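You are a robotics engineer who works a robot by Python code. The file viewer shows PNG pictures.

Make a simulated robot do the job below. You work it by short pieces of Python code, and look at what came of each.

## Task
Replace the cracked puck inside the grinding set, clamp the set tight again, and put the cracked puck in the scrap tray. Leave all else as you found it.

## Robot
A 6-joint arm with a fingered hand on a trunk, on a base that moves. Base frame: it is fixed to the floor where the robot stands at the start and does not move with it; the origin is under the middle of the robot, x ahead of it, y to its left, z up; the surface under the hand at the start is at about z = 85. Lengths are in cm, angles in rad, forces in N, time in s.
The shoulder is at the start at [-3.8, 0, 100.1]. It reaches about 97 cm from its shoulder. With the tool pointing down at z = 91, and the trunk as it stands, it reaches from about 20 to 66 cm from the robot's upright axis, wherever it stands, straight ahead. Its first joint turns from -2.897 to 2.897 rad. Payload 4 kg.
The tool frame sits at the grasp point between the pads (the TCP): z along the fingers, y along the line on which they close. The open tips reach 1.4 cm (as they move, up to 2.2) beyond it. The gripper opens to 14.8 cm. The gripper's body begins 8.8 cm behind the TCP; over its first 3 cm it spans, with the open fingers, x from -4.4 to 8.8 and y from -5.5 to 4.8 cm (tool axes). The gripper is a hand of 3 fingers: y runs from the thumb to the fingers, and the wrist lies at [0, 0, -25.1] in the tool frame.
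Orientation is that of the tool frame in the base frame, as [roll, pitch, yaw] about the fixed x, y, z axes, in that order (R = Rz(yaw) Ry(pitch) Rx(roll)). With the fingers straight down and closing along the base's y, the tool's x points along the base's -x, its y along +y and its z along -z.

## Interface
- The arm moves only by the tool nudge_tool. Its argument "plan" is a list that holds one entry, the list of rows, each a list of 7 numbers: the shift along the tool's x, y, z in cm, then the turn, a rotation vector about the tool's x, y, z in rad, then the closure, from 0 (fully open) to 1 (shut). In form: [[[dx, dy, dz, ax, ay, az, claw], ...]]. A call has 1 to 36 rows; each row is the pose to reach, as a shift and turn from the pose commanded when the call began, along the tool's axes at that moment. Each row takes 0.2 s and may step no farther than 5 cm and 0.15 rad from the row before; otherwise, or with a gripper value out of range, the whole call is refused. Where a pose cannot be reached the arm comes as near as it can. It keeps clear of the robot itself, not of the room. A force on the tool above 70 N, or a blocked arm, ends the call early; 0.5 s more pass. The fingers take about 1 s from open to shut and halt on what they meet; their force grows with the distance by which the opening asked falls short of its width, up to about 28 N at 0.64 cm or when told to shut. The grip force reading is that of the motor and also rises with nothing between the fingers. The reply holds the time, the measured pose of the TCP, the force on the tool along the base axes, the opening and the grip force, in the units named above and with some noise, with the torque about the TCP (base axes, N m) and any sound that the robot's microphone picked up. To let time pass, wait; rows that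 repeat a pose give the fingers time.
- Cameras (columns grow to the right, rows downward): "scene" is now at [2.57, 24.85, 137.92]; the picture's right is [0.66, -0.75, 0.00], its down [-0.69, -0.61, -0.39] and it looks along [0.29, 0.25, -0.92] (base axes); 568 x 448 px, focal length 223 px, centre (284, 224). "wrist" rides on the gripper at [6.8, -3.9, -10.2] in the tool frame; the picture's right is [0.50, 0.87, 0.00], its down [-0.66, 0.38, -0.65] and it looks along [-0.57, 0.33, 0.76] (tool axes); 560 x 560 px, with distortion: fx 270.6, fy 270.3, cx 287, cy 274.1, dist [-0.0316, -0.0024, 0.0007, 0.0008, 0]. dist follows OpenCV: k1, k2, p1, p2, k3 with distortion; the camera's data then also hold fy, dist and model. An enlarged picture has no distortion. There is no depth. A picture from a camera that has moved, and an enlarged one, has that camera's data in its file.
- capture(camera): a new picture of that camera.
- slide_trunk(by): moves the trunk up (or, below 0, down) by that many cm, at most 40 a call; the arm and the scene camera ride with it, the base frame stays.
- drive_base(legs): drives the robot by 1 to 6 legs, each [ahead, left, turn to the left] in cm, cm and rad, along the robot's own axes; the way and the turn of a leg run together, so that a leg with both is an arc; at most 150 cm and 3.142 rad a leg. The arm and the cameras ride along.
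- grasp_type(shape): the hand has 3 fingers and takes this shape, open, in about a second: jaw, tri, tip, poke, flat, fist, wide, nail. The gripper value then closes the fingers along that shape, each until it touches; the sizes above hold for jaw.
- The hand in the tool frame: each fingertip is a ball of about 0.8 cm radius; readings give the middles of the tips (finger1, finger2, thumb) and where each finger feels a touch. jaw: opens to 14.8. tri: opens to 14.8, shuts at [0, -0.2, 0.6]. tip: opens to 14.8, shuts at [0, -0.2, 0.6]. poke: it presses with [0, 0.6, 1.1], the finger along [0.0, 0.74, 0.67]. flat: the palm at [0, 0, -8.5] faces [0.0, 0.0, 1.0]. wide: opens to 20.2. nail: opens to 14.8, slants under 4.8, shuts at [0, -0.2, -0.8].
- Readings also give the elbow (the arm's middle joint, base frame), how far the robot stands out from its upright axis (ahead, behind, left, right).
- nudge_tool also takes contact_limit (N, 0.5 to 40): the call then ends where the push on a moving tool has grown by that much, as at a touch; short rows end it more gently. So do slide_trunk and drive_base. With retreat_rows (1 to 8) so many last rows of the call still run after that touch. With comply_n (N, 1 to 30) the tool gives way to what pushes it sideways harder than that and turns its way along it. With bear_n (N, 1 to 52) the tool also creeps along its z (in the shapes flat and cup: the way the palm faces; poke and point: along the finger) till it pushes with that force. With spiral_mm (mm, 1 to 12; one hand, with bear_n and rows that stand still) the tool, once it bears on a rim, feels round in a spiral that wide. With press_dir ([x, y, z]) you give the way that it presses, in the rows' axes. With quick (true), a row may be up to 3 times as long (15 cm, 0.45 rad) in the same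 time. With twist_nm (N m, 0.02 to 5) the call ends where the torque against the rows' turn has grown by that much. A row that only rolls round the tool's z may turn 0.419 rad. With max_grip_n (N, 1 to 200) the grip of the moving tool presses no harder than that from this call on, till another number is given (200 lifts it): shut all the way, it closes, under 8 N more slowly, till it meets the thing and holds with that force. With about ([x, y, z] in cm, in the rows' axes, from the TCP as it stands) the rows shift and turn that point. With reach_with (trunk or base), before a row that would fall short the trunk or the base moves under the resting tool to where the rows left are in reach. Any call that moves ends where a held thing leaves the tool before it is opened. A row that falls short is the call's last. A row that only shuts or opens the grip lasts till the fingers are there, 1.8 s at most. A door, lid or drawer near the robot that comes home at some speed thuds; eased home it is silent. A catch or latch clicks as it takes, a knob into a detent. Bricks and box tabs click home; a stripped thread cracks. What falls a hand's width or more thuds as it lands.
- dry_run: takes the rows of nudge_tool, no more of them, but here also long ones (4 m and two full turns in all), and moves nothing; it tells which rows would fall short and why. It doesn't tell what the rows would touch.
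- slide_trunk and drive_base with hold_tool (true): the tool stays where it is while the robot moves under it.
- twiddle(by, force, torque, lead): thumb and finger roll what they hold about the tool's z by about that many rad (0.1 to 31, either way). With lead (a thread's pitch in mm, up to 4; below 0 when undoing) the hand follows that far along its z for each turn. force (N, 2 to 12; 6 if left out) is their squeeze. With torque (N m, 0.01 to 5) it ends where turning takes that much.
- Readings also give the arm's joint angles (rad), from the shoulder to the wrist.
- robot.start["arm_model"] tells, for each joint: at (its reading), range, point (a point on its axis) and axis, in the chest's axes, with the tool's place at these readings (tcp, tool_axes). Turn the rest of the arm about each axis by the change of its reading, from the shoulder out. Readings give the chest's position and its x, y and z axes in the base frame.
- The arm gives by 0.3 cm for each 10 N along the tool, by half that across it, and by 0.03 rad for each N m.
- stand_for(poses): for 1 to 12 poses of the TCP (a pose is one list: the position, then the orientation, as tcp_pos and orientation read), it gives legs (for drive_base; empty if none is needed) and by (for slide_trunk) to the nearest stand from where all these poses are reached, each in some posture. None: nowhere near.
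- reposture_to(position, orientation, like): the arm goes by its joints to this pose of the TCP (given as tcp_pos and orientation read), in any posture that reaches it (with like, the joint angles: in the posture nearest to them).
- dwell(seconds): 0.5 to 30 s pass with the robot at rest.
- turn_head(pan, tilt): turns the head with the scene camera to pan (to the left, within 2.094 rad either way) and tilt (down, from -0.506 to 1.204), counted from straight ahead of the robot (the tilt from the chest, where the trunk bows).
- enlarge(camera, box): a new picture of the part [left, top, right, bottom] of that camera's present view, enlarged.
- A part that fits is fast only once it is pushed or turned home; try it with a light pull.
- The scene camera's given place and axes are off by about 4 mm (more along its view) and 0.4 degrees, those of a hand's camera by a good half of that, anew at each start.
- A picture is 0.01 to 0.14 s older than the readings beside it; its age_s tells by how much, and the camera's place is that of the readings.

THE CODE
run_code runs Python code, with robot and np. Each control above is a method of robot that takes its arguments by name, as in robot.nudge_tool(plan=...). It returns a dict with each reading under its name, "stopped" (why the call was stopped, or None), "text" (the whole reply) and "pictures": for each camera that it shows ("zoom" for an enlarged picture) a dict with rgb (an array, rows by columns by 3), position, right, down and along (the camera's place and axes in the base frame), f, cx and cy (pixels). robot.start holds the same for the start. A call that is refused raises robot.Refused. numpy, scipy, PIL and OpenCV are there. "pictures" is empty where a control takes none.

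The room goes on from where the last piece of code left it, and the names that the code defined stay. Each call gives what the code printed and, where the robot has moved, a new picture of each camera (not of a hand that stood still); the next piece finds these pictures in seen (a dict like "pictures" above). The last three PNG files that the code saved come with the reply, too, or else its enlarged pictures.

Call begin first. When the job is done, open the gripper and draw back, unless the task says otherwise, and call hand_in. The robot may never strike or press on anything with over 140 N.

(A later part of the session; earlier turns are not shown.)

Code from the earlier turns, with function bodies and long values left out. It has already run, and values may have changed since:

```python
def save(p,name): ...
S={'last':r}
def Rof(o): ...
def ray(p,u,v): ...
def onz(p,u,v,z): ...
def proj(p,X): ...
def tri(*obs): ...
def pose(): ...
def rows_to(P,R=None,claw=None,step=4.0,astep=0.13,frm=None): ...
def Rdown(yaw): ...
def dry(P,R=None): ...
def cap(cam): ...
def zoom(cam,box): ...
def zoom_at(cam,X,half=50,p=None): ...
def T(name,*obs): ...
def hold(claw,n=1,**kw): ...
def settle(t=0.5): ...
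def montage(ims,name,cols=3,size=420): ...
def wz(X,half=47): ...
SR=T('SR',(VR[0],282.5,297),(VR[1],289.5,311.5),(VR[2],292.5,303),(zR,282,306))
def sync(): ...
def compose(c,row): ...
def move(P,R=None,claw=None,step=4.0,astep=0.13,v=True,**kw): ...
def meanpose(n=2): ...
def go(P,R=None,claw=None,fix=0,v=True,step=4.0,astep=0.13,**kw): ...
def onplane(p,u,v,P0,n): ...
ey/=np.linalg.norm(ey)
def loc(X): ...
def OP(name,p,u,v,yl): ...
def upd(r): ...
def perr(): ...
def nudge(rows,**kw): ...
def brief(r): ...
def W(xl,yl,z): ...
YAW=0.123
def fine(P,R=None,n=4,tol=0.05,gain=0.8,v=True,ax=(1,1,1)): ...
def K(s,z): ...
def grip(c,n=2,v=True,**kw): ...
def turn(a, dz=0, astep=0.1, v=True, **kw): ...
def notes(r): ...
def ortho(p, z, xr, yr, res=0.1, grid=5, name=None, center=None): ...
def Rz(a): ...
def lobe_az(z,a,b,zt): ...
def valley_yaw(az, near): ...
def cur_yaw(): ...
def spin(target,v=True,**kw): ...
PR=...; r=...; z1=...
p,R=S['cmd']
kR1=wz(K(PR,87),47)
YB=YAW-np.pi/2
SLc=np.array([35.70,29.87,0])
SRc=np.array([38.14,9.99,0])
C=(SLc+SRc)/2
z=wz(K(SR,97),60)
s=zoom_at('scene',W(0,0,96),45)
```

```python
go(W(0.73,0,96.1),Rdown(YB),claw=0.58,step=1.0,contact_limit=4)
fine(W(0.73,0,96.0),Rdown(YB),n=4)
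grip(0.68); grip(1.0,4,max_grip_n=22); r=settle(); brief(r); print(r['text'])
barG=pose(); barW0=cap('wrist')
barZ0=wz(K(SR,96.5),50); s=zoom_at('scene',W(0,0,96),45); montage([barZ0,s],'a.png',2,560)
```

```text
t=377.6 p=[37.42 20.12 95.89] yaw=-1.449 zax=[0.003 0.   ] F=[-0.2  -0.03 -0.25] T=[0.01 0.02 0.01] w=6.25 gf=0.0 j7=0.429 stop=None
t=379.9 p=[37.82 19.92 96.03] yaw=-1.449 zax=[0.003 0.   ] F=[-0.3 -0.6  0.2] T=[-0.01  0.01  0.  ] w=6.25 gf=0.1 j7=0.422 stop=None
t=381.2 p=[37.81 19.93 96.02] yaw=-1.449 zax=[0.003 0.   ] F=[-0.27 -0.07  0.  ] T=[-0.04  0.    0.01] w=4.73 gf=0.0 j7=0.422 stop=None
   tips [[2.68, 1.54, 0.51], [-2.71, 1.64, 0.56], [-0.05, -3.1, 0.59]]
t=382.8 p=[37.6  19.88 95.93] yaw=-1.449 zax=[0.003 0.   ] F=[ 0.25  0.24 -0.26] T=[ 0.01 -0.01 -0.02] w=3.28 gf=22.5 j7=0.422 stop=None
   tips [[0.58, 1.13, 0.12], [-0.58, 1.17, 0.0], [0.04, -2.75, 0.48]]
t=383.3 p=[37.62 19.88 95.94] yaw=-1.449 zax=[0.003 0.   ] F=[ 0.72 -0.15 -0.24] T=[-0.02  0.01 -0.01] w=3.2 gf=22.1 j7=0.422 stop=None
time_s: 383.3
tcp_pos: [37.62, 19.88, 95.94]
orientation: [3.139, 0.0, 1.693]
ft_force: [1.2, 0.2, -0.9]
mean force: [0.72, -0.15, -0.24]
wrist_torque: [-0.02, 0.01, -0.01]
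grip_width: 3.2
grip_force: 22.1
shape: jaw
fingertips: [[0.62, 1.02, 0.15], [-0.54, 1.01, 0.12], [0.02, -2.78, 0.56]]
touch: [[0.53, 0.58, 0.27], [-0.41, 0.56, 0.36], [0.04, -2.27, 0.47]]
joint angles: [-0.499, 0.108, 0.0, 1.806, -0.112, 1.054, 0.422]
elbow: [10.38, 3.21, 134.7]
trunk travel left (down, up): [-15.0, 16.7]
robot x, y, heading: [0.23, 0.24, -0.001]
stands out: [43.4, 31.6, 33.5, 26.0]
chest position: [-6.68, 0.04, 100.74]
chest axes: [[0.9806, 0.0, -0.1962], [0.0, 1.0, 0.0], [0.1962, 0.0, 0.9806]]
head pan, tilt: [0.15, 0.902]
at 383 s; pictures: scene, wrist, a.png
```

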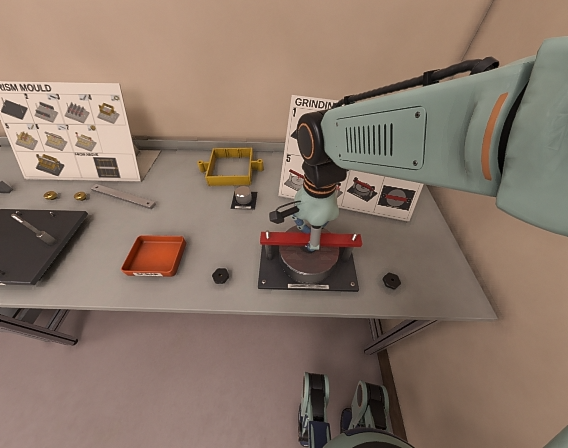

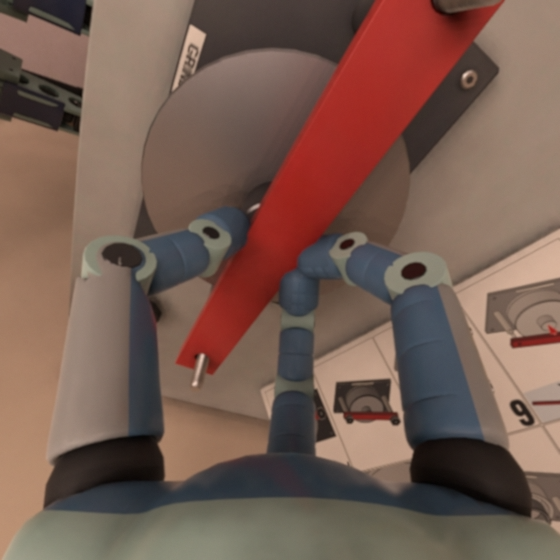

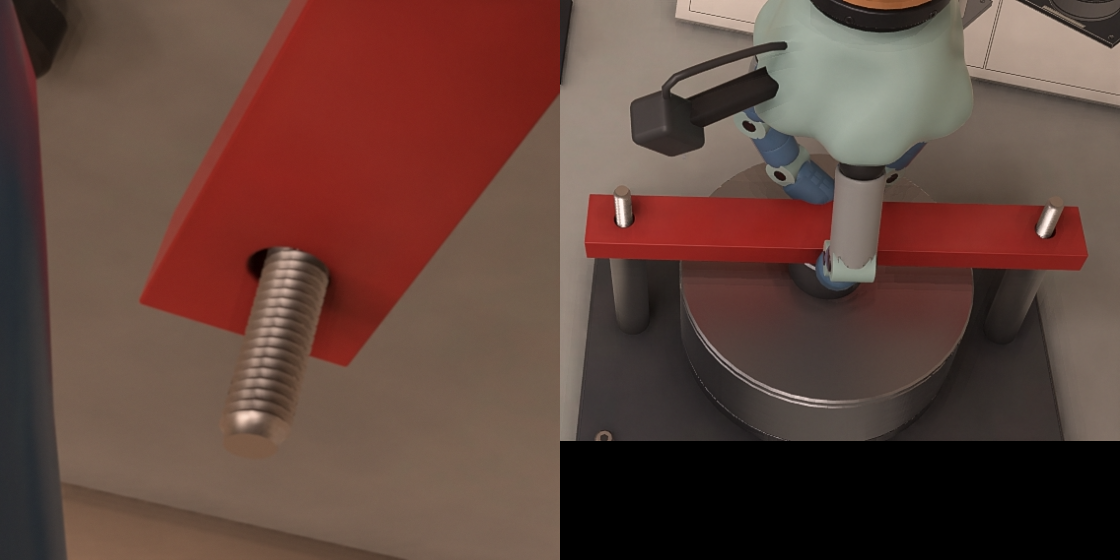

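```python
grip(0.62,3)
fine(W(0.73,0,95.95),Rdown(YB),n=3)
for c in [0.70,0.74,0.77,0.80]:
    r=grip(c,3); print('   touch',r.get('touch'))
```

```text
t=384.7 p=[37.69 19.85 96.09] yaw=-1.449 zax=[0.003 0.   ] F=[ 0.28  0.08 -0.32] T=[0.01 0.01 0.02] w=5.7 gf=0.0 j7=0.422 stop=None
   tips [[3.05, 1.82, 0.58], [-3.19, 1.84, 0.55], [-0.01, -3.57, 0.63]]
t=386.0 p=[37.75 20.06 95.98] yaw=-1.449 zax=[0.003 0.   ] F=[ 0.3 -0.3 -0.5] T=[-0.04  0.    0.  ] w=5.71 gf=0.0 j7=0.428 stop=None
t=387.7 p=[37.75 20.05 95.97] yaw=-1.449 zax=[0.003 0.   ] F=[-0.15  0.11  0.02] T=[-0.03  0.    0.03] w=4.43 gf=0.0 j7=0.428 stop=None
   tips [[2.61, 1.42, 0.57], [-2.66, 1.49, 0.6], [-0.07, -3.04, 0.64]]
   touch None
t=389.2 p=[37.73 20.04 95.99] yaw=-1.449 zax=[0.003 0.   ] F=[-0.17 -0.09  0.21] T=[-0.03  0.   -0.01] w=3.82 gf=1.9 j7=0.428 stop=None
   tips [[1.7, 1.32, 0.36], [-1.66, 1.32, 0.38], [-0.03, -2.8, 0.69]]
   touch [[1.65, 0.66, 0.38], [-1.71, 0.76, 0.42], [-0.01, -2.02, 0.63]]
t=390.5 p=[37.76 20.04 96.03] yaw=-1.449 zax=[0.003 0.   ] F=[-0.06  0.23  0.41] T=[ 0.01  0.   -0.01] w=3.29 gf=1.7 j7=0.426 stop=None
   tips [[1.45, 1.31, 0.4], [-1.52, 1.25, 0.41], [0.02, -2.69, 0.68]]
   touch [[1.38, 0.71, 0.37], [-1.5, 0.77, 0.38], [0.0, -2.12, 0.78]]
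t=391.8 p=[37.75 20.05 96.  ] yaw=-1.449 zax=[0.001 0.   ] F=[-0.68  0.23  0.66] T=[ 0.    0.07 -0.01] w=3.06 gf=4.5 j7=0.426 stop=None
   tips [[0.92, 1.28, 0.21], [-0.98, 1.3, 0.2], [-0.02, -2.67, 0.59]]
   touch [[0.93, 0.73, 0.16], [-0.95, 0.63, 0.21], [-0.01, -2.12, 0.57]]
at 392 s; pictures: scene, wrist
```

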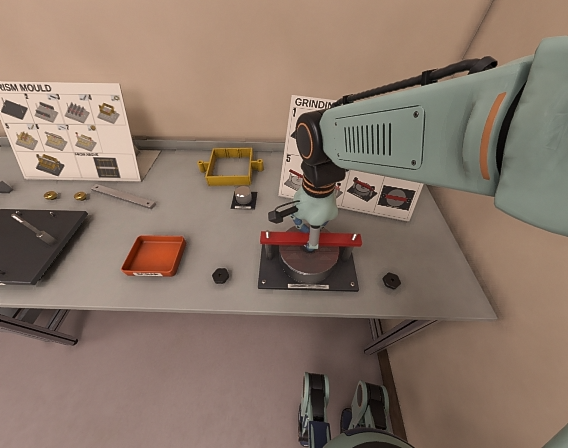

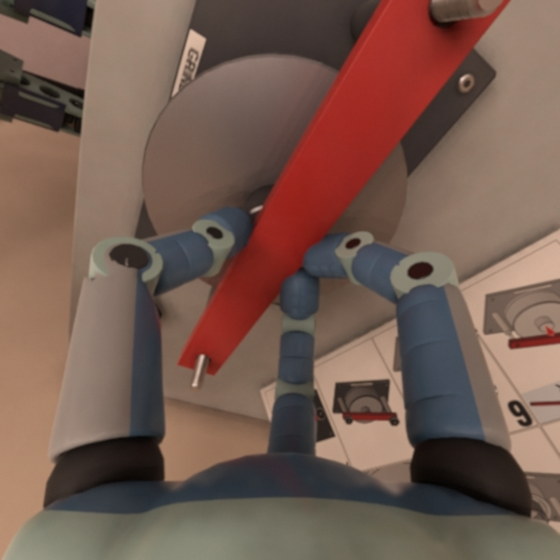

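```python
grip(0.66,2)
fine(W(0.73,0,95.85),Rdown(YB),n=3)
grip(1.0,4,max_grip_n=26); r=settle(); brief(r); print(r['fingertips'],r['touch'])
barG=meanpose(2); barW0=cap('wrist'); barZ0=wz(K(SR,96.5),50)
p,R=S['cmd']
for dz in [0.3,0.6,1.0]:
    r=move(p+[0,0,dz],step=0.15,contact_limit=12,v=False); r=settle(); brief(r)
z=wz(K(SR,96.5),50); s=zoom_at('scene',W(0,0,96),45); montage([barZ0,z,s],'a.png',3,560)
```

```text
t=393.2 p=[37.75 20.05 95.97] yaw=-1.449 zax=[0.003 0.   ] F=[-0.04 -0.07  0.34] T=[-0.01  0.04 -0.02] w=5.12 gf=0.2 j7=0.428 stop=None
   tips [[2.78, 1.65, 0.55], [-2.79, 1.66, 0.49], [-0.01, -3.45, 0.56]]
t=394.7 p=[37.69 20.05 95.82] yaw=-1.449 zax=[0.003 0.   ] F=[-0.6  0.   0.4] T=[0.   0.01 0.04] w=5.12 gf=0.1 j7=0.424 stop=None
t=396.4 p=[37.7  20.09 95.88] yaw=-1.449 zax=[0.003 0.   ] F=[-0.13  0.42  0.05] T=[-0.02  0.02  0.06] w=3.34 gf=26.0 j7=0.424 stop=None
   tips [[0.53, 1.13, 0.03], [-0.68, 1.15, -0.09], [-0.07, -2.77, 0.59]]
t=396.9 p=[37.7  20.08 95.89] yaw=-1.447 zax=[ 0.002 -0.001] F=[ 0.   -0.05  0.27] T=[-0.01  0.01  0.  ] w=3.25 gf=26.1 j7=0.424 stop=None
[[0.53, 1.13, 0.03], [-0.68, 1.15, -0.09], [-0.07, -2.77, 0.59]] [[0.39, 0.73, 0.28], [-0.45, 0.75, 0.24], [-0.03, -2.21, 0.51]]
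t=399.3 p=[37.82 19.98 96.28] yaw=-1.448 zax=[0.002 0.   ] F=[-0.33 -0.64 -2.5 ] T=[0.   0.   0.02] w=3.25 gf=25.8 j7=0.424 stop=None
t=400.6 p=[37.72 20.01 96.57] yaw=-1.448 zax=[ 0.002 -0.001] F=[ 0.24  2.29 -2.46] T=[ 0.06 -0.03  0.  ] w=3.22 gf=26.4 j7=0.422 stop=None
t=402.2 p=[37.64 20.05 96.85] yaw=-1.445 zax=[0.003 0.   ] F=[ 0.35 -0.12 -2.56] T=[ 0.02 -0.01  0.04] w=3.21 gf=26.2 j7=0.424 stop=None
at 402 s; pictures: scene, wrist, a.png
```

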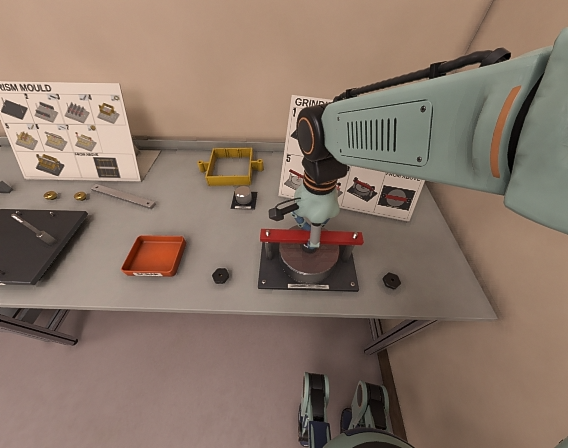

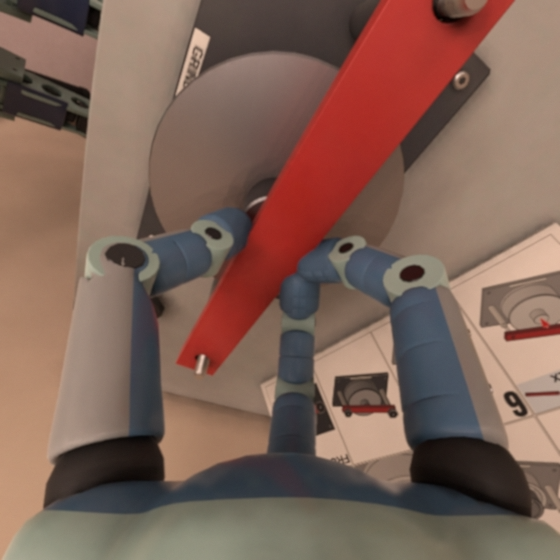

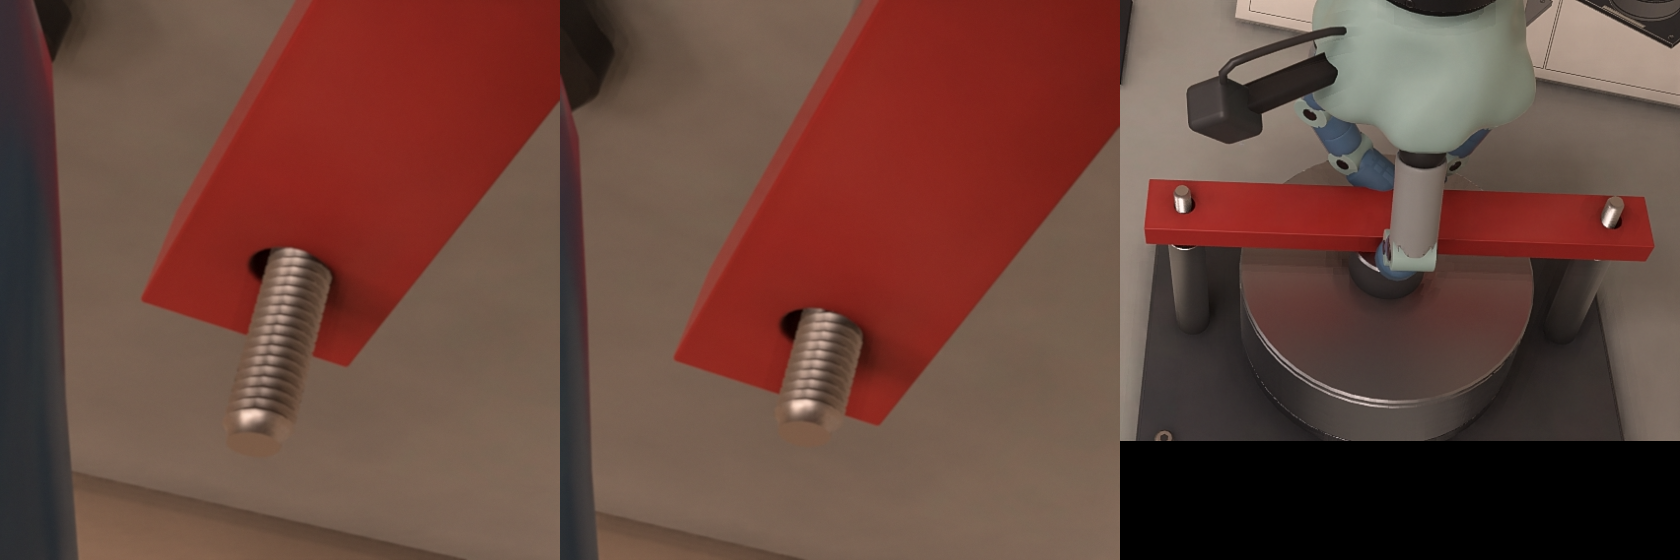

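```python
for dz in [2.0,3.0,4.0,5.0]:
    r=move(p+[0,0,dz],step=0.25,contact_limit=6,v=False); st=r['stopped']; r=settle(); brief(r)
    if st: break
z=wz(K(SR,99.5),60); s=zoom_at('scene',W(0,0,98),45); montage([z,s],'a.png',2,560); barZ1=z; barW1=cap('wrist')
```

```text
t=403.9 p=[37.6  20.04 98.02] yaw=-1.447 zax=[ 0.002 -0.002] F=[ 0.27  0.64 -2.13] T=[ 0.01 -0.02  0.01] w=3.19 gf=25.9 j7=0.422 stop=None
t=405.5 p=[37.61 19.93 98.83] yaw=-1.447 zax=[ 0.002 -0.002] F=[ 0.48  0.95 -2.75] T=[ 0.03 -0.02  0.  ] w=3.18 gf=26.0 j7=0.422 stop=None
t=407.1 p=[37.58 19.96 99.78] yaw=-1.447 zax=[0.002 0.   ] F=[-0.26  1.76 -2.62] T=[ 0.07 -0.02  0.  ] w=3.18 gf=25.9 j7=0.417 stop=None
t=408.9 p=[ 37.72  19.86 100.82] yaw=-1.447 zax=[ 0.002 -0.002] F=[ 0.26  0.37 -2.27] T=[-0.05  0.02  0.  ] w=3.18 gf=26.1 j7=0.419 stop=None
at 409 s; pictures: scene, wrist, a.png
```

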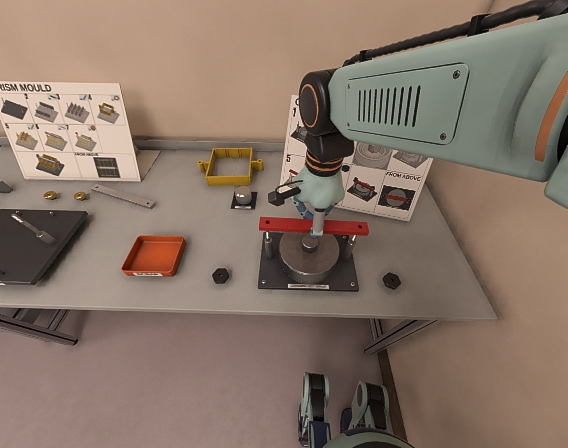

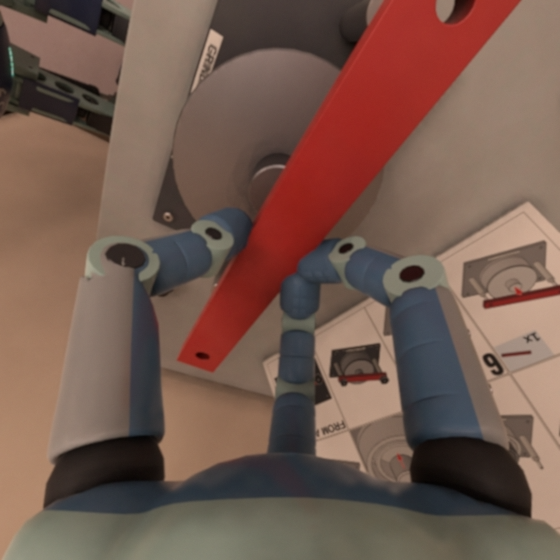

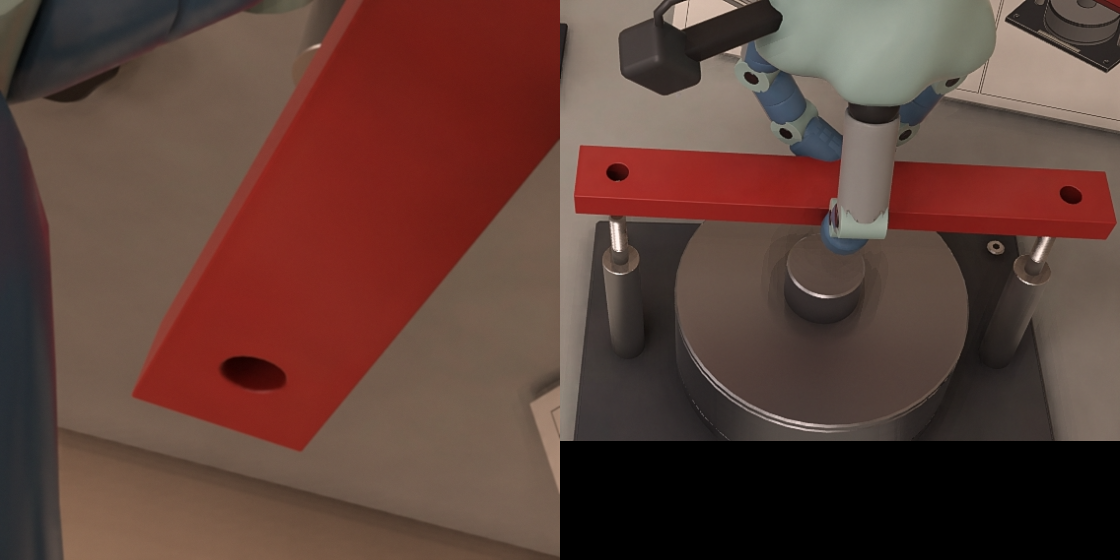

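```python
PB=W(4.7,-26.5,0)
go(K(S['cmd'][0],103),step=2)
go(K(PB,103),step=3)
go(K(PB,88),step=3)
r=move(K(PB,85.8),step=0.1,contact_limit=3.5)
r=settle(); brief(r); print(r['fingertips'],r['touch'])
s=zoom_at('scene',K(PB,86),45); z=wz(K(PB,86)-ey*9,70); montage([z,s],'a.png',2,560)
```

```text
t=410.1 p=[ 37.59  20.02 102.84] yaw=-1.447 zax=[ 0.002 -0.002] F=[ 0.28 -0.05 -2.84] T=[-0.02 -0.04  0.01] w=3.18 gf=26.0 j7=0.419 stop=None
t=412.8 p=[ 45.08  -5.92 102.83] yaw=-1.447 zax=[ 0.002 -0.002] F=[-0.44 -0.14 -2.12] T=[ 0.   -0.01  0.  ] w=3.12 gf=26.4 j7=-0.269 stop=None
t=414.7 p=[45.07 -5.68 87.98] yaw=-1.447 zax=[ 0.002 -0.002] F=[ 0.03 -0.04 -2.59] T=[-0.03 -0.01  0.01] w=3.12 gf=26.0 j7=-0.265 stop=None
   NOTE: stopped in row 17: the force on the tool changed by as much as was asked; the commanded pose now lies on the row's line, as far along as the tool got
t=418.5 p=[44.96 -5.85 86.54] yaw=-1.447 zax=[ 0.002 -0.002] F=[-1.   0.6 -1.9] T=[-0.06 -0.03  0.  ] w=3.12 gf=26.0 j7=-0.271 stop=stopped in row 17: the force on the tool changed by as much as was asked; the commanded pose now lies on the row's line, as far along as the tool got
t=419.0 p=[44.92 -5.86 86.52] yaw=-1.447 zax=[ 0.002 -0.002] F=[ 0.   -0.15 -2.  ] T=[0. 0. 0.] w=3.12 gf=26.0 j7=-0.271 stop=None
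[[0.38, 1.06, 0.08], [-0.72, 1.08, 0.0], [0.04, -2.57, 0.62]] [None, None, [0.0, -2.24, 0.61]]
at 419 s; pictures: scene, wrist, a.png
```

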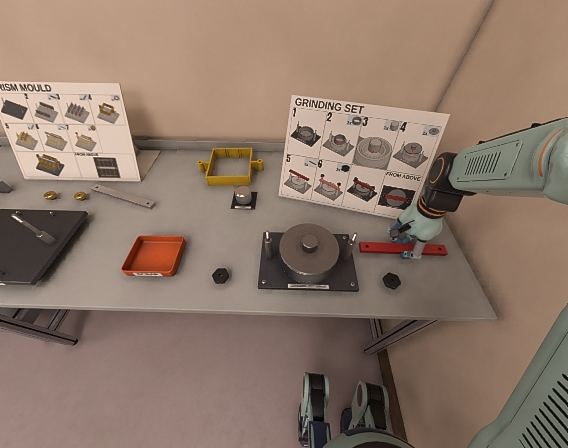

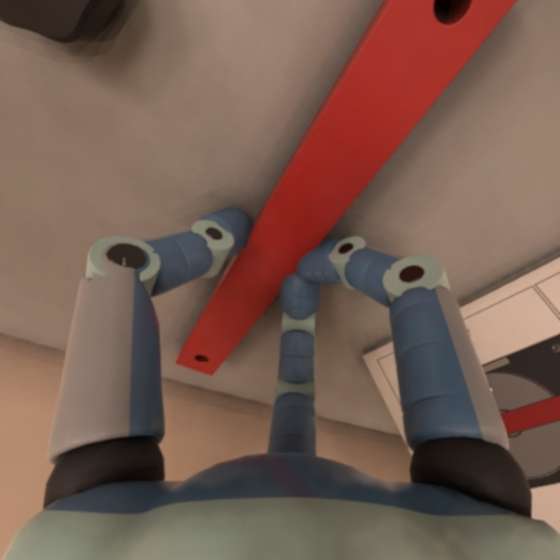

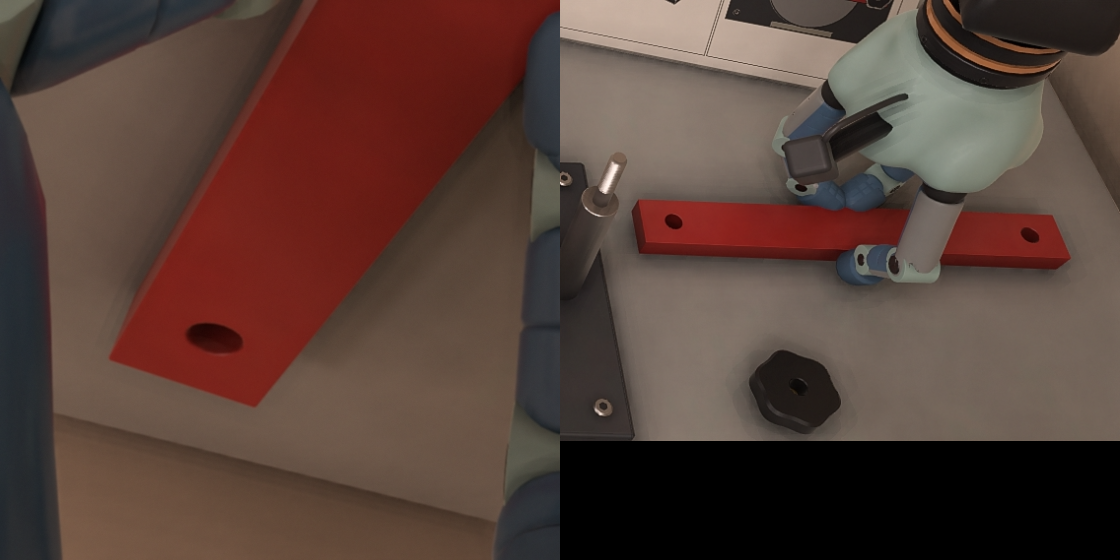

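```python
grip(1.0,3,max_grip_n=4); grip(0.78,3); grip(0.66,2)
barDrop=pose()
p,R=S['cmd']
go(p+[0,0,5],step=1.5)
s=zoom_at('scene',K(PB,86),45); barW2=cap('wrist'); save(s,'a.png')
go(K(p,104))
upd(robot.grasp_type(shape='tri')); S['claw']=0.0
go(W(0,0,102),Rdown(YB),claw=0.55)
S['cmd']=meanpose(1)
go(W(0,0,101),Rdown(YB))
lid0=cap('wrist'); lz0=wz(W(0,0,94),60); save(lz0,'b.png')
```

```text
t=420.1 p=[44.98 -5.98 86.49] yaw=-1.447 zax=[-0.    -0.002] F=[ 0.66  0.34 -0.22] T=[-0.03  0.08 -0.01] w=3.11 gf=5.1 j7=-0.271 stop=None
   tips [[0.71, 1.21, 0.18], [-1.26, 1.28, 0.29], [0.05, -2.8, 0.67]]
t=421.2 p=[45.   -5.97 86.48] yaw=-1.447 zax=[-0.    -0.002] F=[0.63 0.32 1.49] T=[-0.04  0.07  0.01] w=3.35 gf=0.2 j7=-0.271 stop=None
   tips [[0.81, 1.3, 0.26], [-1.25, 1.43, 0.34], [0.05, -2.98, 0.56]]
t=422.5 p=[44.92 -5.98 86.41] yaw=-1.447 zax=[ 0.002 -0.001] F=[0.24 0.38 1.47] T=[ 0.05 -0.02 -0.01] w=5.28 gf=4.0 j7=-0.272 stop=None
   tips [[2.89, 1.54, 0.48], [-2.77, 1.67, 0.53], [-0.05, -3.49, 0.57]]
t=424.3 p=[44.92 -5.84 91.73] yaw=-1.447 zax=[ 0.002 -0.002] F=[-0.53  0.42  0.1 ] T=[-0.02 -0.02  0.01] w=5.01 gf=0.1 j7=-0.271 stop=None
t=426.0 p=[ 44.98  -5.84 104.19] yaw=-1.447 zax=[ 0.002 -0.002] F=[-0.07 -0.01 -0.03] T=[0.02 0.   0.  ] w=5.0 gf=0.1 j7=-0.264 stop=None
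t=429.3 p=[ 36.99  19.74 102.  ] yaw=-1.446 zax=[ 0.003 -0.002] F=[0.06 0.15 0.29] T=[-0.04  0.04 -0.04] w=6.59 gf=0.2 j7=0.424 stop=None
t=431.0 p=[ 36.89  19.81 101.  ] yaw=-1.446 zax=[ 0.003 -0.002] F=[-0.09 -0.12 -0.07] T=[-0.03 -0.02  0.01] w=6.59 gf=0.0 j7=0.428 stop=None
at 431 s; pictures: scene, wrist, a.png, b.png
```

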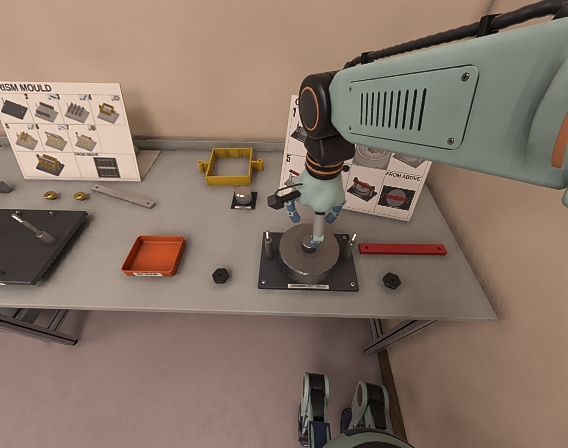

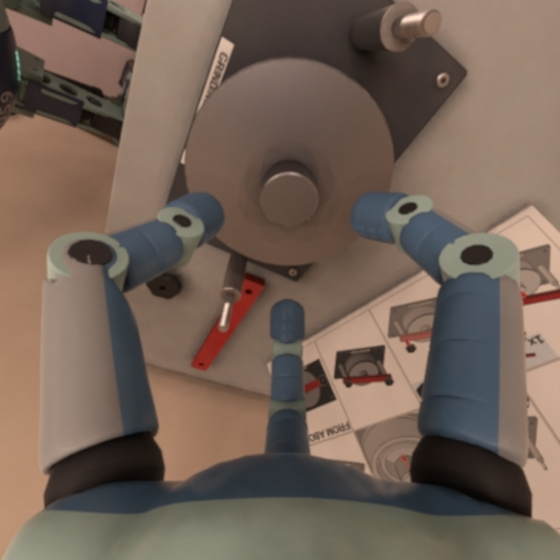

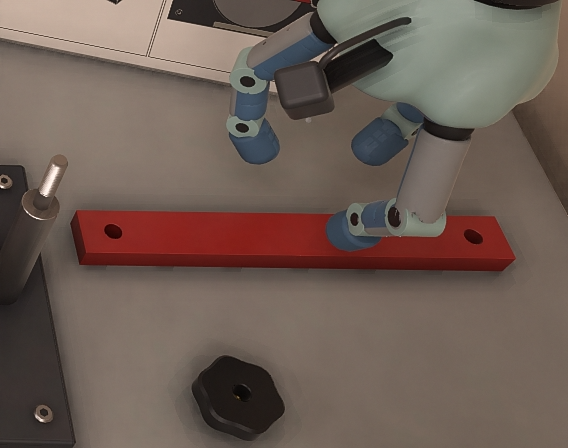

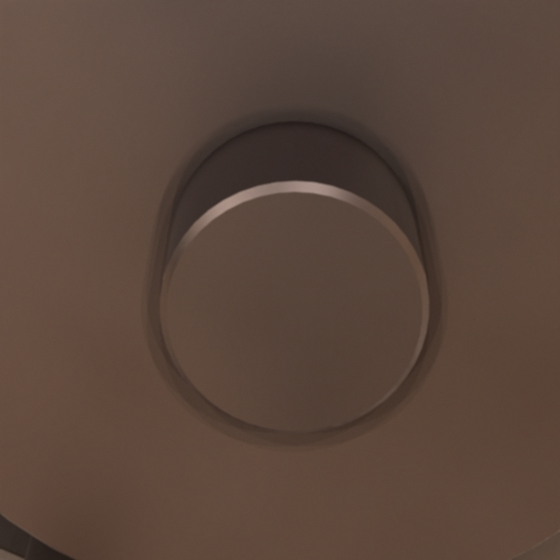

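```python
def circ(p,pts,z):
    P=np.array([onz(p,u,v,z)[:2] for u,v in pts])
    A=np.c_[2*P,np.ones(len(P))]; b=(P**2).sum(1); s=np.linalg.lstsq(A,b,rcond=None)[0]
    c=s[:2]; r=np.sqrt(s[2]+c@c); return c,r,np.std(np.linalg.norm(P-c,axis=1))
print(circ(lz0,[(295,191),(165,310),(423,310),(295,432),(205,223),(386,224)],94.7))
print(circ(lid0,[(289,58),(186,160),(394,160),(289,265),(215,90),(363,88)],92.3), C)
go(W(0,0,94.15),Rdown(YB),claw=0.6,step=1.0,contact_limit=4)
fine(W(0,0,94.05),Rdown(YB),n=4)
grip(0.72); grip(1.0,4,max_grip_n=26); r=settle(); brief(r); print(r['fingertips'],r['touch'])
lidG=meanpose(2); lidW0=cap('wrist'); print(lidG[0])
```

```text
(array([37.151, 19.87 ]), np.float64(1.838266987985972), np.float64(0.008956741683943519))
(array([37.142, 19.983]), np.float64(7.356055855296177), np.float64(0.024048436000935407)) [36.92 19.93  0.  ]
t=434.7 p=[36.94 20.2  94.02] yaw=-1.446 zax=[ 0.003 -0.002] F=[ 0.2   0.16 -0.07] T=[-0.01 -0.02  0.02] w=5.91 gf=0.1 j7=0.443 stop=None
t=436.6 p=[37.   19.89 94.06] yaw=-1.446 zax=[ 0.003 -0.002] F=[-0.4  0.1 -0.2] T=[ 0.03 -0.01  0.01] w=5.91 gf=0.0 j7=0.433 stop=None
t=438.1 p=[36.98 19.88 94.06] yaw=-1.446 zax=[ 0.003 -0.002] F=[-0.29  0.23  0.01] T=[-0.02  0.   -0.01] w=4.06 gf=0.2 j7=0.433 stop=None
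   tips [[2.49, 1.54, 0.61], [-2.39, 1.45, 0.64], [-0.01, -2.93, 0.5]]
t=439.6 p=[36.92 19.72 93.9 ] yaw=-1.445 zax=[ 0.001 -0.003] F=[-1.08 -0.84  0.02] T=[0.02 0.02 0.04] w=3.25 gf=25.6 j7=0.431 stop=None
   tips [[2.1, 1.2, 0.46], [-1.94, 1.2, 0.57], [0.04, -2.32, 0.61]]
t=440.1 p=[36.92 19.72 93.9 ] yaw=-1.445 zax=[ 0.001 -0.003] F=[-1.82 -1.66  0.16] T=[0.02 0.06 0.05] w=3.25 gf=26.0 j7=0.431 stop=None
[[2.1, 1.2, 0.46], [-1.94, 1.2, 0.57], [0.04, -2.32, 0.61]] [[1.68, 1.02, 0.51], [-1.45, 0.93, 0.51], [0.08, -1.85, 0.61]]
[36.92 19.72 93.9 ]
at 441 s; pictures: scene, wrist
```

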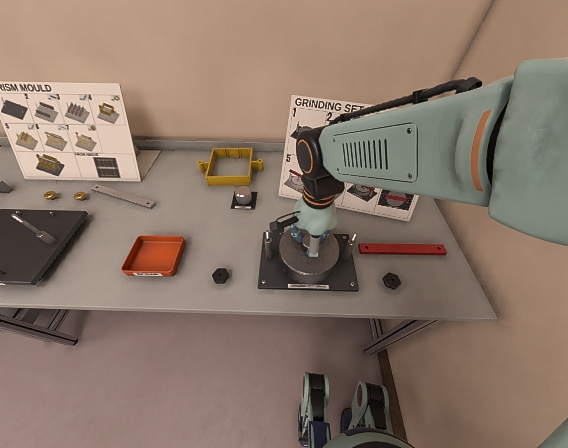

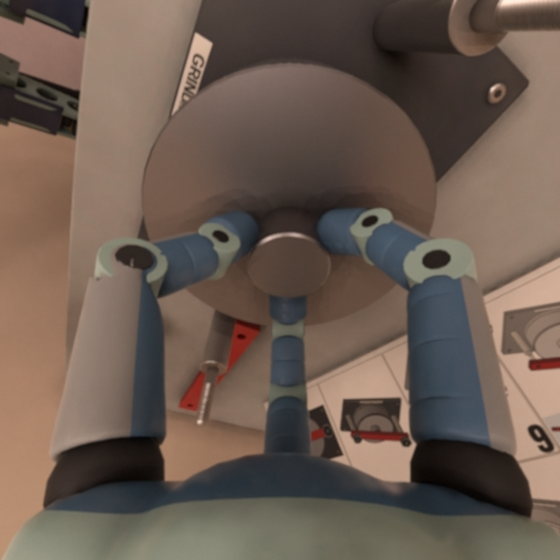

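```python
p,R=S['cmd']
for dz in [0.5,1.2,2.5]:
    r=move(p+[0,0,dz],step=0.2,contact_limit=20,v=False); st=r['stopped']; r=settle(); brief(r)
    if st: break
print(r['fingertips'])
s=zoom_at('scene',W(0,0,93),45); save(s,'a.png')
```

```text
t=442.6 p=[36.92 20.06 94.11] yaw=-1.448 zax=[-0.001 -0.002] F=[ 0.01  0.17 -8.82] T=[-0.01  0.03  0.01] w=3.25 gf=25.5 j7=0.435 stop=None
t=444.4 p=[36.85 19.86 95.18] yaw=-1.448 zax=[-0.    -0.002] F=[  0.15  -0.07 -11.55] T=[0.02 0.02 0.01] w=3.25 gf=26.0 j7=0.435 stop=None
t=446.7 p=[36.77 19.99 96.55] yaw=-1.448 zax=[-0.    -0.002] F=[  0.21  -0.13 -11.7 ] T=[ 0.03  0.   -0.01] w=3.26 gf=26.2 j7=0.435 stop=None
[[2.1, 1.2, 0.46], [-1.96, 1.01, 0.55], [-0.03, -2.42, 0.55]]
at 447 s; pictures: scene, wrist, a.png
```

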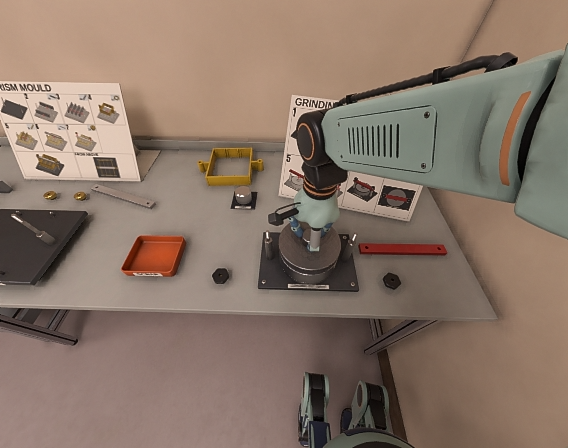

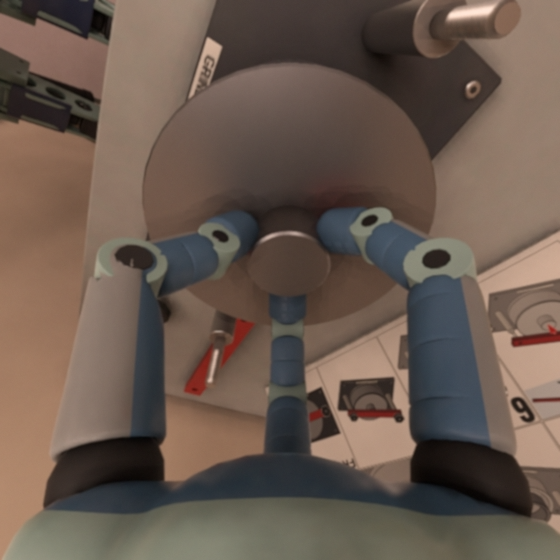

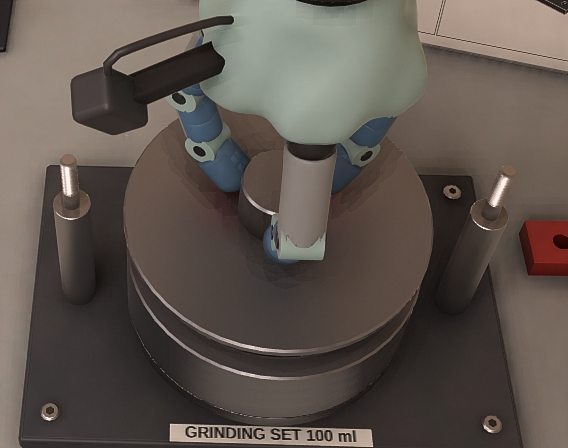

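```python
grip(1.0,2,max_grip_n=200)
PLid=W(6.5,24,0)
r=go(K(p,104),step=1.0)
print(r['fingertips'])
r=go(K(PLid,104),step=1.5)
r=go(K(PLid,89.5),step=1.5)
r=move(K(PLid,86.3),step=0.12,contact_limit=9)
r=settle(); brief(r); print(r['fingertips'])
```

```text
t=447.3 p=[36.82 20.01 96.58] yaw=-1.448 zax=[-0.    -0.002] F=[ -0.12  -0.31 -11.3 ] T=[ 0.   -0.03  0.02] w=3.25 gf=27.8 j7=0.435 stop=None
   tips [[2.17, 1.09, 0.45], [-1.96, 1.01, 0.55], [-0.03, -2.42, 0.55]]
t=449.8 p=[ 36.92  20.04 103.86] yaw=-1.448 zax=[-0.    -0.002] F=[ -0.08   0.13 -11.98] T=[-0.01  0.01  0.01] w=3.24 gf=28.1 j7=0.431 stop=None
[[2.17, 1.09, 0.45], [-1.96, 1.01, 0.55], [-0.03, -2.42, 0.55]]
t=454.3 p=[ 40.43  44.74 104.06] yaw=-1.447 zax=[-0.003  0.004] F=[ -0.17   0.26 -12.18] T=[-0.03  0.02  0.  ] w=3.25 gf=28.0 j7=0.737 stop=None
t=457.8 p=[40.29 44.72 89.54] yaw=-1.447 zax=[-0.003  0.004] F=[ -0.25  -0.4  -11.66] T=[-0.02 -0.03 -0.01] w=3.24 gf=28.1 j7=0.759 stop=None
   NOTE: stopped in row 19: the force on the tool changed by as much as was asked; the commanded pose now lies on the row's line, as far along as the tool got
t=462.1 p=[40.4  44.76 87.76] yaw=-1.447 zax=[-0.003  0.004] F=[-1.1  0.5 -9.5] T=[-0.01  0.04  0.01] w=3.27 gf=28.3 j7=0.757 stop=stopped in row 19: the force on the tool changed by as much as was asked; the commanded pose now lies on the row's line, as far along as the tool got
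t=462.6 p=[40.44 44.73 87.76] yaw=-1.447 zax=[-0.003  0.006] F=[-0.3  -0.67 -9.35] T=[ 0.01  0.02 -0.01] w=3.27 gf=27.8 j7=0.756 stop=None
[[2.07, 1.12, 0.53], [-1.96, 1.01, 0.55], [-0.01, -2.3, 0.55]]
at 463 s; pictures: scene, wrist
```

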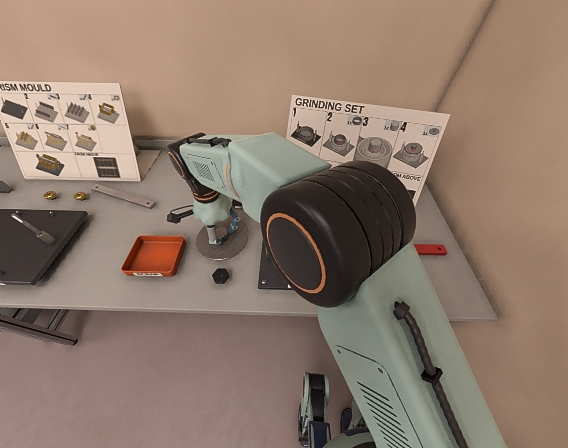

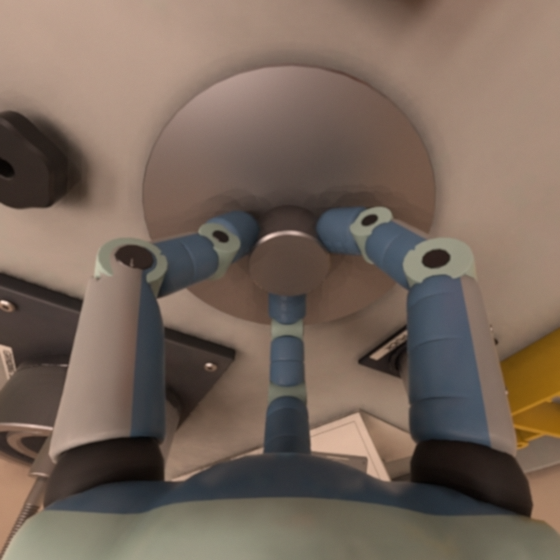

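```python
def unload(target=-1.0,step=0.08,n=8):
    for i in range(n):
        r=settle()
        if r['mean force'][2]>target: break
        c,R=S['cmd']; move(c-[0,0,step],v=False)
    brief(S['last'])
unload(-1.5,0.1)
lidDrop=pose()
grip(0.74,2); grip(0.62,2)
p,R=S['cmd']
go(p+[0,0,5],step=1.5)
go(K(p,104))
go(W(0,0,103),Rdown(YB),claw=0.4)
S['cmd']=meanpose(1)
in0=cap('wrist'); iz0=wz(W(0,0,90),110); save(iz0,'a.png')
s=zoom_at('scene',W(0,0,90),38); save(s,'b.png'); is0=s
```

```text
t=467.9 p=[40.41 44.76 87.72] yaw=-1.449 zax=[-0.003  0.006] F=[ 2.63  0.16 -0.29] T=[0.02 0.01 0.  ] w=3.27 gf=28.6 j7=0.757 stop=None
t=470.3 p=[40.34 44.7  87.86] yaw=-1.447 zax=[-0.001  0.004] F=[ 0.6   0.34 -1.56] T=[ 0.01  0.03 -0.01] w=3.8 gf=0.0 j7=0.757 stop=None
   tips [[2.33, 1.32, 0.53], [-2.22, 1.24, 0.54], [-0.01, -2.63, 0.55]]
t=471.3 p=[40.33 44.69 87.85] yaw=-1.447 zax=[-0.001  0.004] F=[0.17 0.13 0.15] T=[0.   0.04 0.02] w=5.62 gf=0.0 j7=0.757 stop=None
   tips [[3.09, 1.74, 0.69], [-3.1, 1.76, 0.53], [-0.03, -3.55, 0.59]]
t=473.0 p=[40.53 44.7  92.39] yaw=-1.447 zax=[-0.001  0.004] F=[-0.32  0.09 -0.32] T=[0.02 0.02 0.04] w=5.61 gf=0.0 j7=0.75 stop=None
t=474.6 p=[ 40.42  44.71 103.94] yaw=-1.447 zax=[-0.001  0.004] F=[ 0.01  0.09 -0.25] T=[-0.01 -0.03  0.  ] w=5.62 gf=0.1 j7=0.735 stop=None
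t=476.9 p=[ 36.96  19.91 102.81] yaw=-1.448 zax=[0.003 0.   ] F=[ 0.21 -0.16 -0.05] T=[-0.01 -0.01 -0.02] w=8.79 gf=0.0 j7=0.428 stop=None
at 477 s; pictures: scene, wrist, a.png, b.png
```

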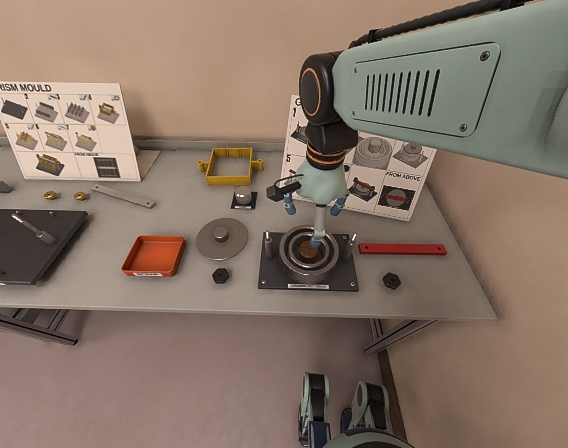

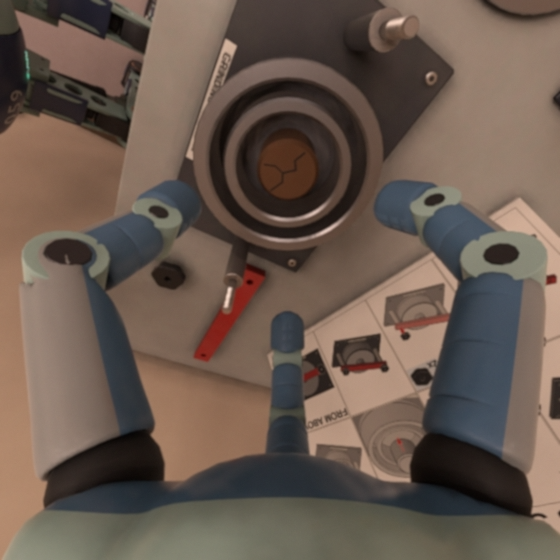

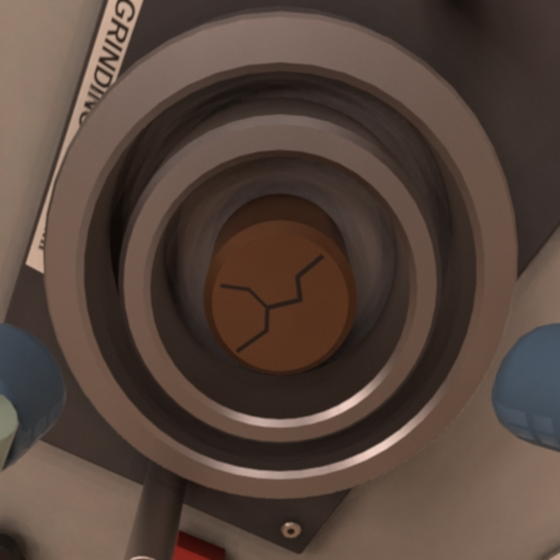

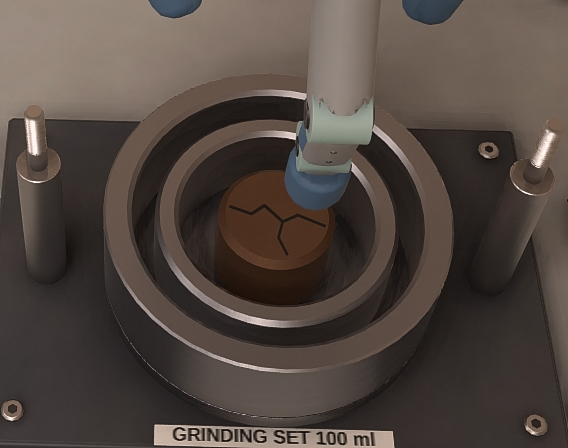

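```python
go(W(0,0,103),Rdown(YB+np.pi*0.95),claw=0.3)
iz1=wz(W(0,0,90),110); save(iz1,'a.png')
go(W(0,0,103),Rdown(YAW),claw=0.3)
iz2=wz(W(0,0,90),110); save(iz2,'b.png')
```

```text
t=483.0 p=[ 36.72  19.89 103.32] yaw=1.536 zax=[ 0.002 -0.004] F=[-0.4   0.1  -0.21] T=[0.   0.02 0.01] w=9.96 gf=0.1 j7=-2.55 stop=None
t=486.0 p=[ 36.63  19.92 103.2 ] yaw=0.121 zax=[-0.004 -0.003] F=[-0.15  0.    0.05] T=[-0.06 -0.02 -0.01] w=9.96 gf=0.1 j7=-1.134 stop=None
at 486 s; pictures: scene, wrist, a.png, b.png
```

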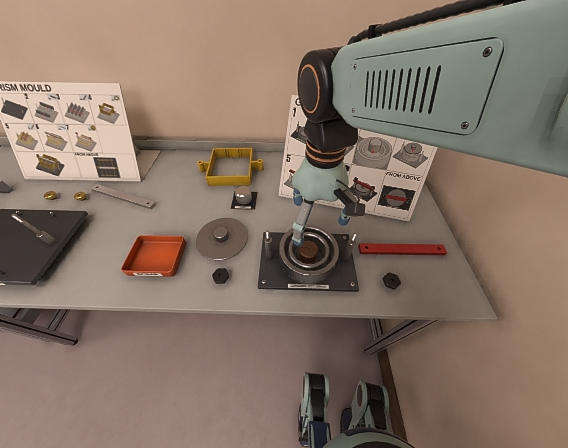

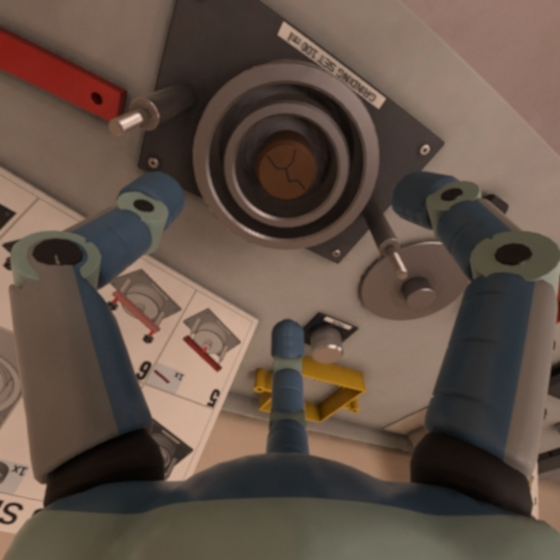

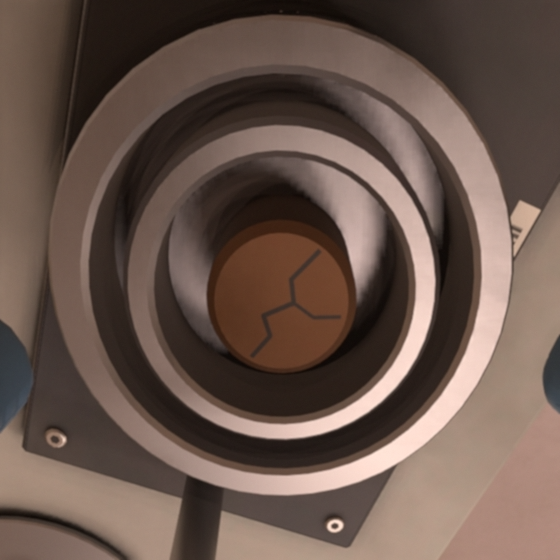

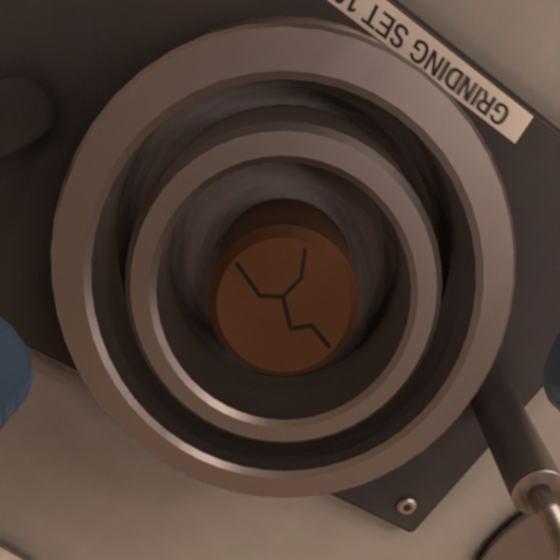

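```python
T('junction',(iz0,267,307),(iz1,294,302),(iz2,284,296))
T('end long',(iz0,323,256),(iz1,252,356),(iz2,329,347))
T('end b',(iz0,237,351),(iz1,319,251),(iz2,236,264))
T('end c',(iz0,221,285),(iz1,341,317),(iz2,305,249))
for z in [90.4,90.8,91.2]:
    print('z',z)
    print(' puck',circ(iz0,[(281,219),(205,297),(356,297),(281,373)],z-0.3),circ(iz1,[(281,219),(207,296),(356,296),(281,373)],z-0.3))
    print(' ring in (top edge)',circ(iz0,[(280,150),(150,287),(411,287),(280,419)],z-0.2),circ(iz1,[(283,156),(155,287),(409,287),(283,415)],z-0.2))
    print(' ring top outer',circ(iz0,[(280,123),(124,287),(436,287),(280,441)],z),circ(iz1,[(283,125),(129,287),(434,287),(283,438)],z))
for z in [91.4,91.8,92.0]:
    print('bowl outer',z,circ(iz0,[(280,12),(46,260),(516,260),(280,497)],z),circ(iz1,[(283,16),(51,260),(512,260),(283,494)],z))
    print('bowl inner',z,circ(iz0,[(280,63),(77,265),(485,265),(280,477)],z),circ(iz1,[(283,67),(82,265),(483,265),(283,474)],z))
```

```text
junction [36.593 19.69  91.671] [0.057 0.091 0.122]
end long [37.018 21.949 91.704] [0.04  0.068 0.089]
end b [36.669 17.919 91.728] [0.064 0.075 0.103]
end c [35.027 19.369 91.731] [0.042 0.08  0.1  ]
z 90.4
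 puck (array([37.145, 19.592]), np.float64(2.5813188771800992), np.float64(0.011947850147210597)) (array([36.745, 20.277]), np.float64(2.6170868637782245), np.float64(0.02364325913664272))
 ring in (top edge) (array([37.126, 19.616]), np.float64(4.42975646233234), np.float64(0.031000333560167154)) (array([36.75 , 20.228]), np.float64(4.378003736144263), np.float64(0.001113736347262555))
 ring top outer (array([37.155, 19.549]), np.float64(5.227055572032876), np.float64(0.00941308908115295)) (array([36.744, 20.273]), np.float64(5.22807689926318), np.float64(0.012912443447612281))
z 90.8
 puck (array([37.056, 19.706]), np.float64(2.536230337840757), np.float64(0.011739154074770471)) (array([36.808, 20.152]), np.float64(2.572559652144391), np.float64(0.02324099186081667))
 ring in (top edge) (array([37.037, 19.73 ]), np.float64(4.3520414366772755), np.float64(0.03045646805911444)) (array([36.813, 20.103]), np.float64(4.303198033690007), np.float64(0.0010947062516249804))
 ring top outer (array([37.065, 19.665]), np.float64(5.134541314120979), np.float64(0.00924648573458644)) (array([36.808, 20.146]), np.float64(5.137976478767458), np.float64(0.012689911031453336))
z 91.2
 puck (array([36.968, 19.82 ]), np.float64(2.491141798501493), np.float64(0.011530458002331776)) (array([36.872, 20.026]), np.float64(2.528032440510735), np.float64(0.02283872458499209))
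 ring in (top edge) (array([36.949, 19.844]), np.float64(4.274326411022477), np.float64(0.029912602558060143)) (array([36.877, 19.978]), np.float64(4.22839233123551), np.float64(0.0010756761559865898))
 ring top outer (array([36.975, 19.781]), np.float64(5.042027056208845), np.float64(0.009079882388015903)) (array([36.872, 20.019]), np.float64(5.047876058271871), np.float64(0.012467378615294728))
bowl outer 91.4 (array([37.017, 19.775]), np.float64(7.443399751042778), np.float64(0.01705058799024314)) (array([36.854, 20.045]), np.float64(7.4765941958528686), np.float64(0.01708844388050253))
bowl inner 91.4 (array([37.037, 19.749]), np.float64(6.48170929300642), np.float64(0.012641647058768786)) (array([36.806, 20.067]), np.float64(6.509346717642004), np.float64(0.026849874548164537))
bowl outer 91.8 (array([36.925, 19.893]), np.float64(7.305559014912405), np.float64(0.016734836360793825)) (array([36.919, 19.916]), np.float64(7.3419414413125), np.float64(0.016780682621962518))
bowl inner 91.8 (array([36.945, 19.867]), np.float64(6.3616776394322265), np.float64(0.01240754248360709)) (array([36.873, 19.938]), np.float64(6.3921139987288775), np.float64(0.02636631084626182))
bowl outer 92.0 (array([36.879, 19.952]), np.float64(7.236638646847254), np.float64(0.016576960546068123)) (array([36.952, 19.852]), np.float64(7.274615064042278), np.float64(0.01662680199269041))
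bowl inner 92.0 (array([36.899, 19.926]), np.float64(6.301661812645014), np.float64(0.012290490196025744)) (array([36.906, 19.874]), np.float64(6.333497639272283), np.float64(0.026124528995310325))
at 486 s; pictures: none, as the robot has not moved
```

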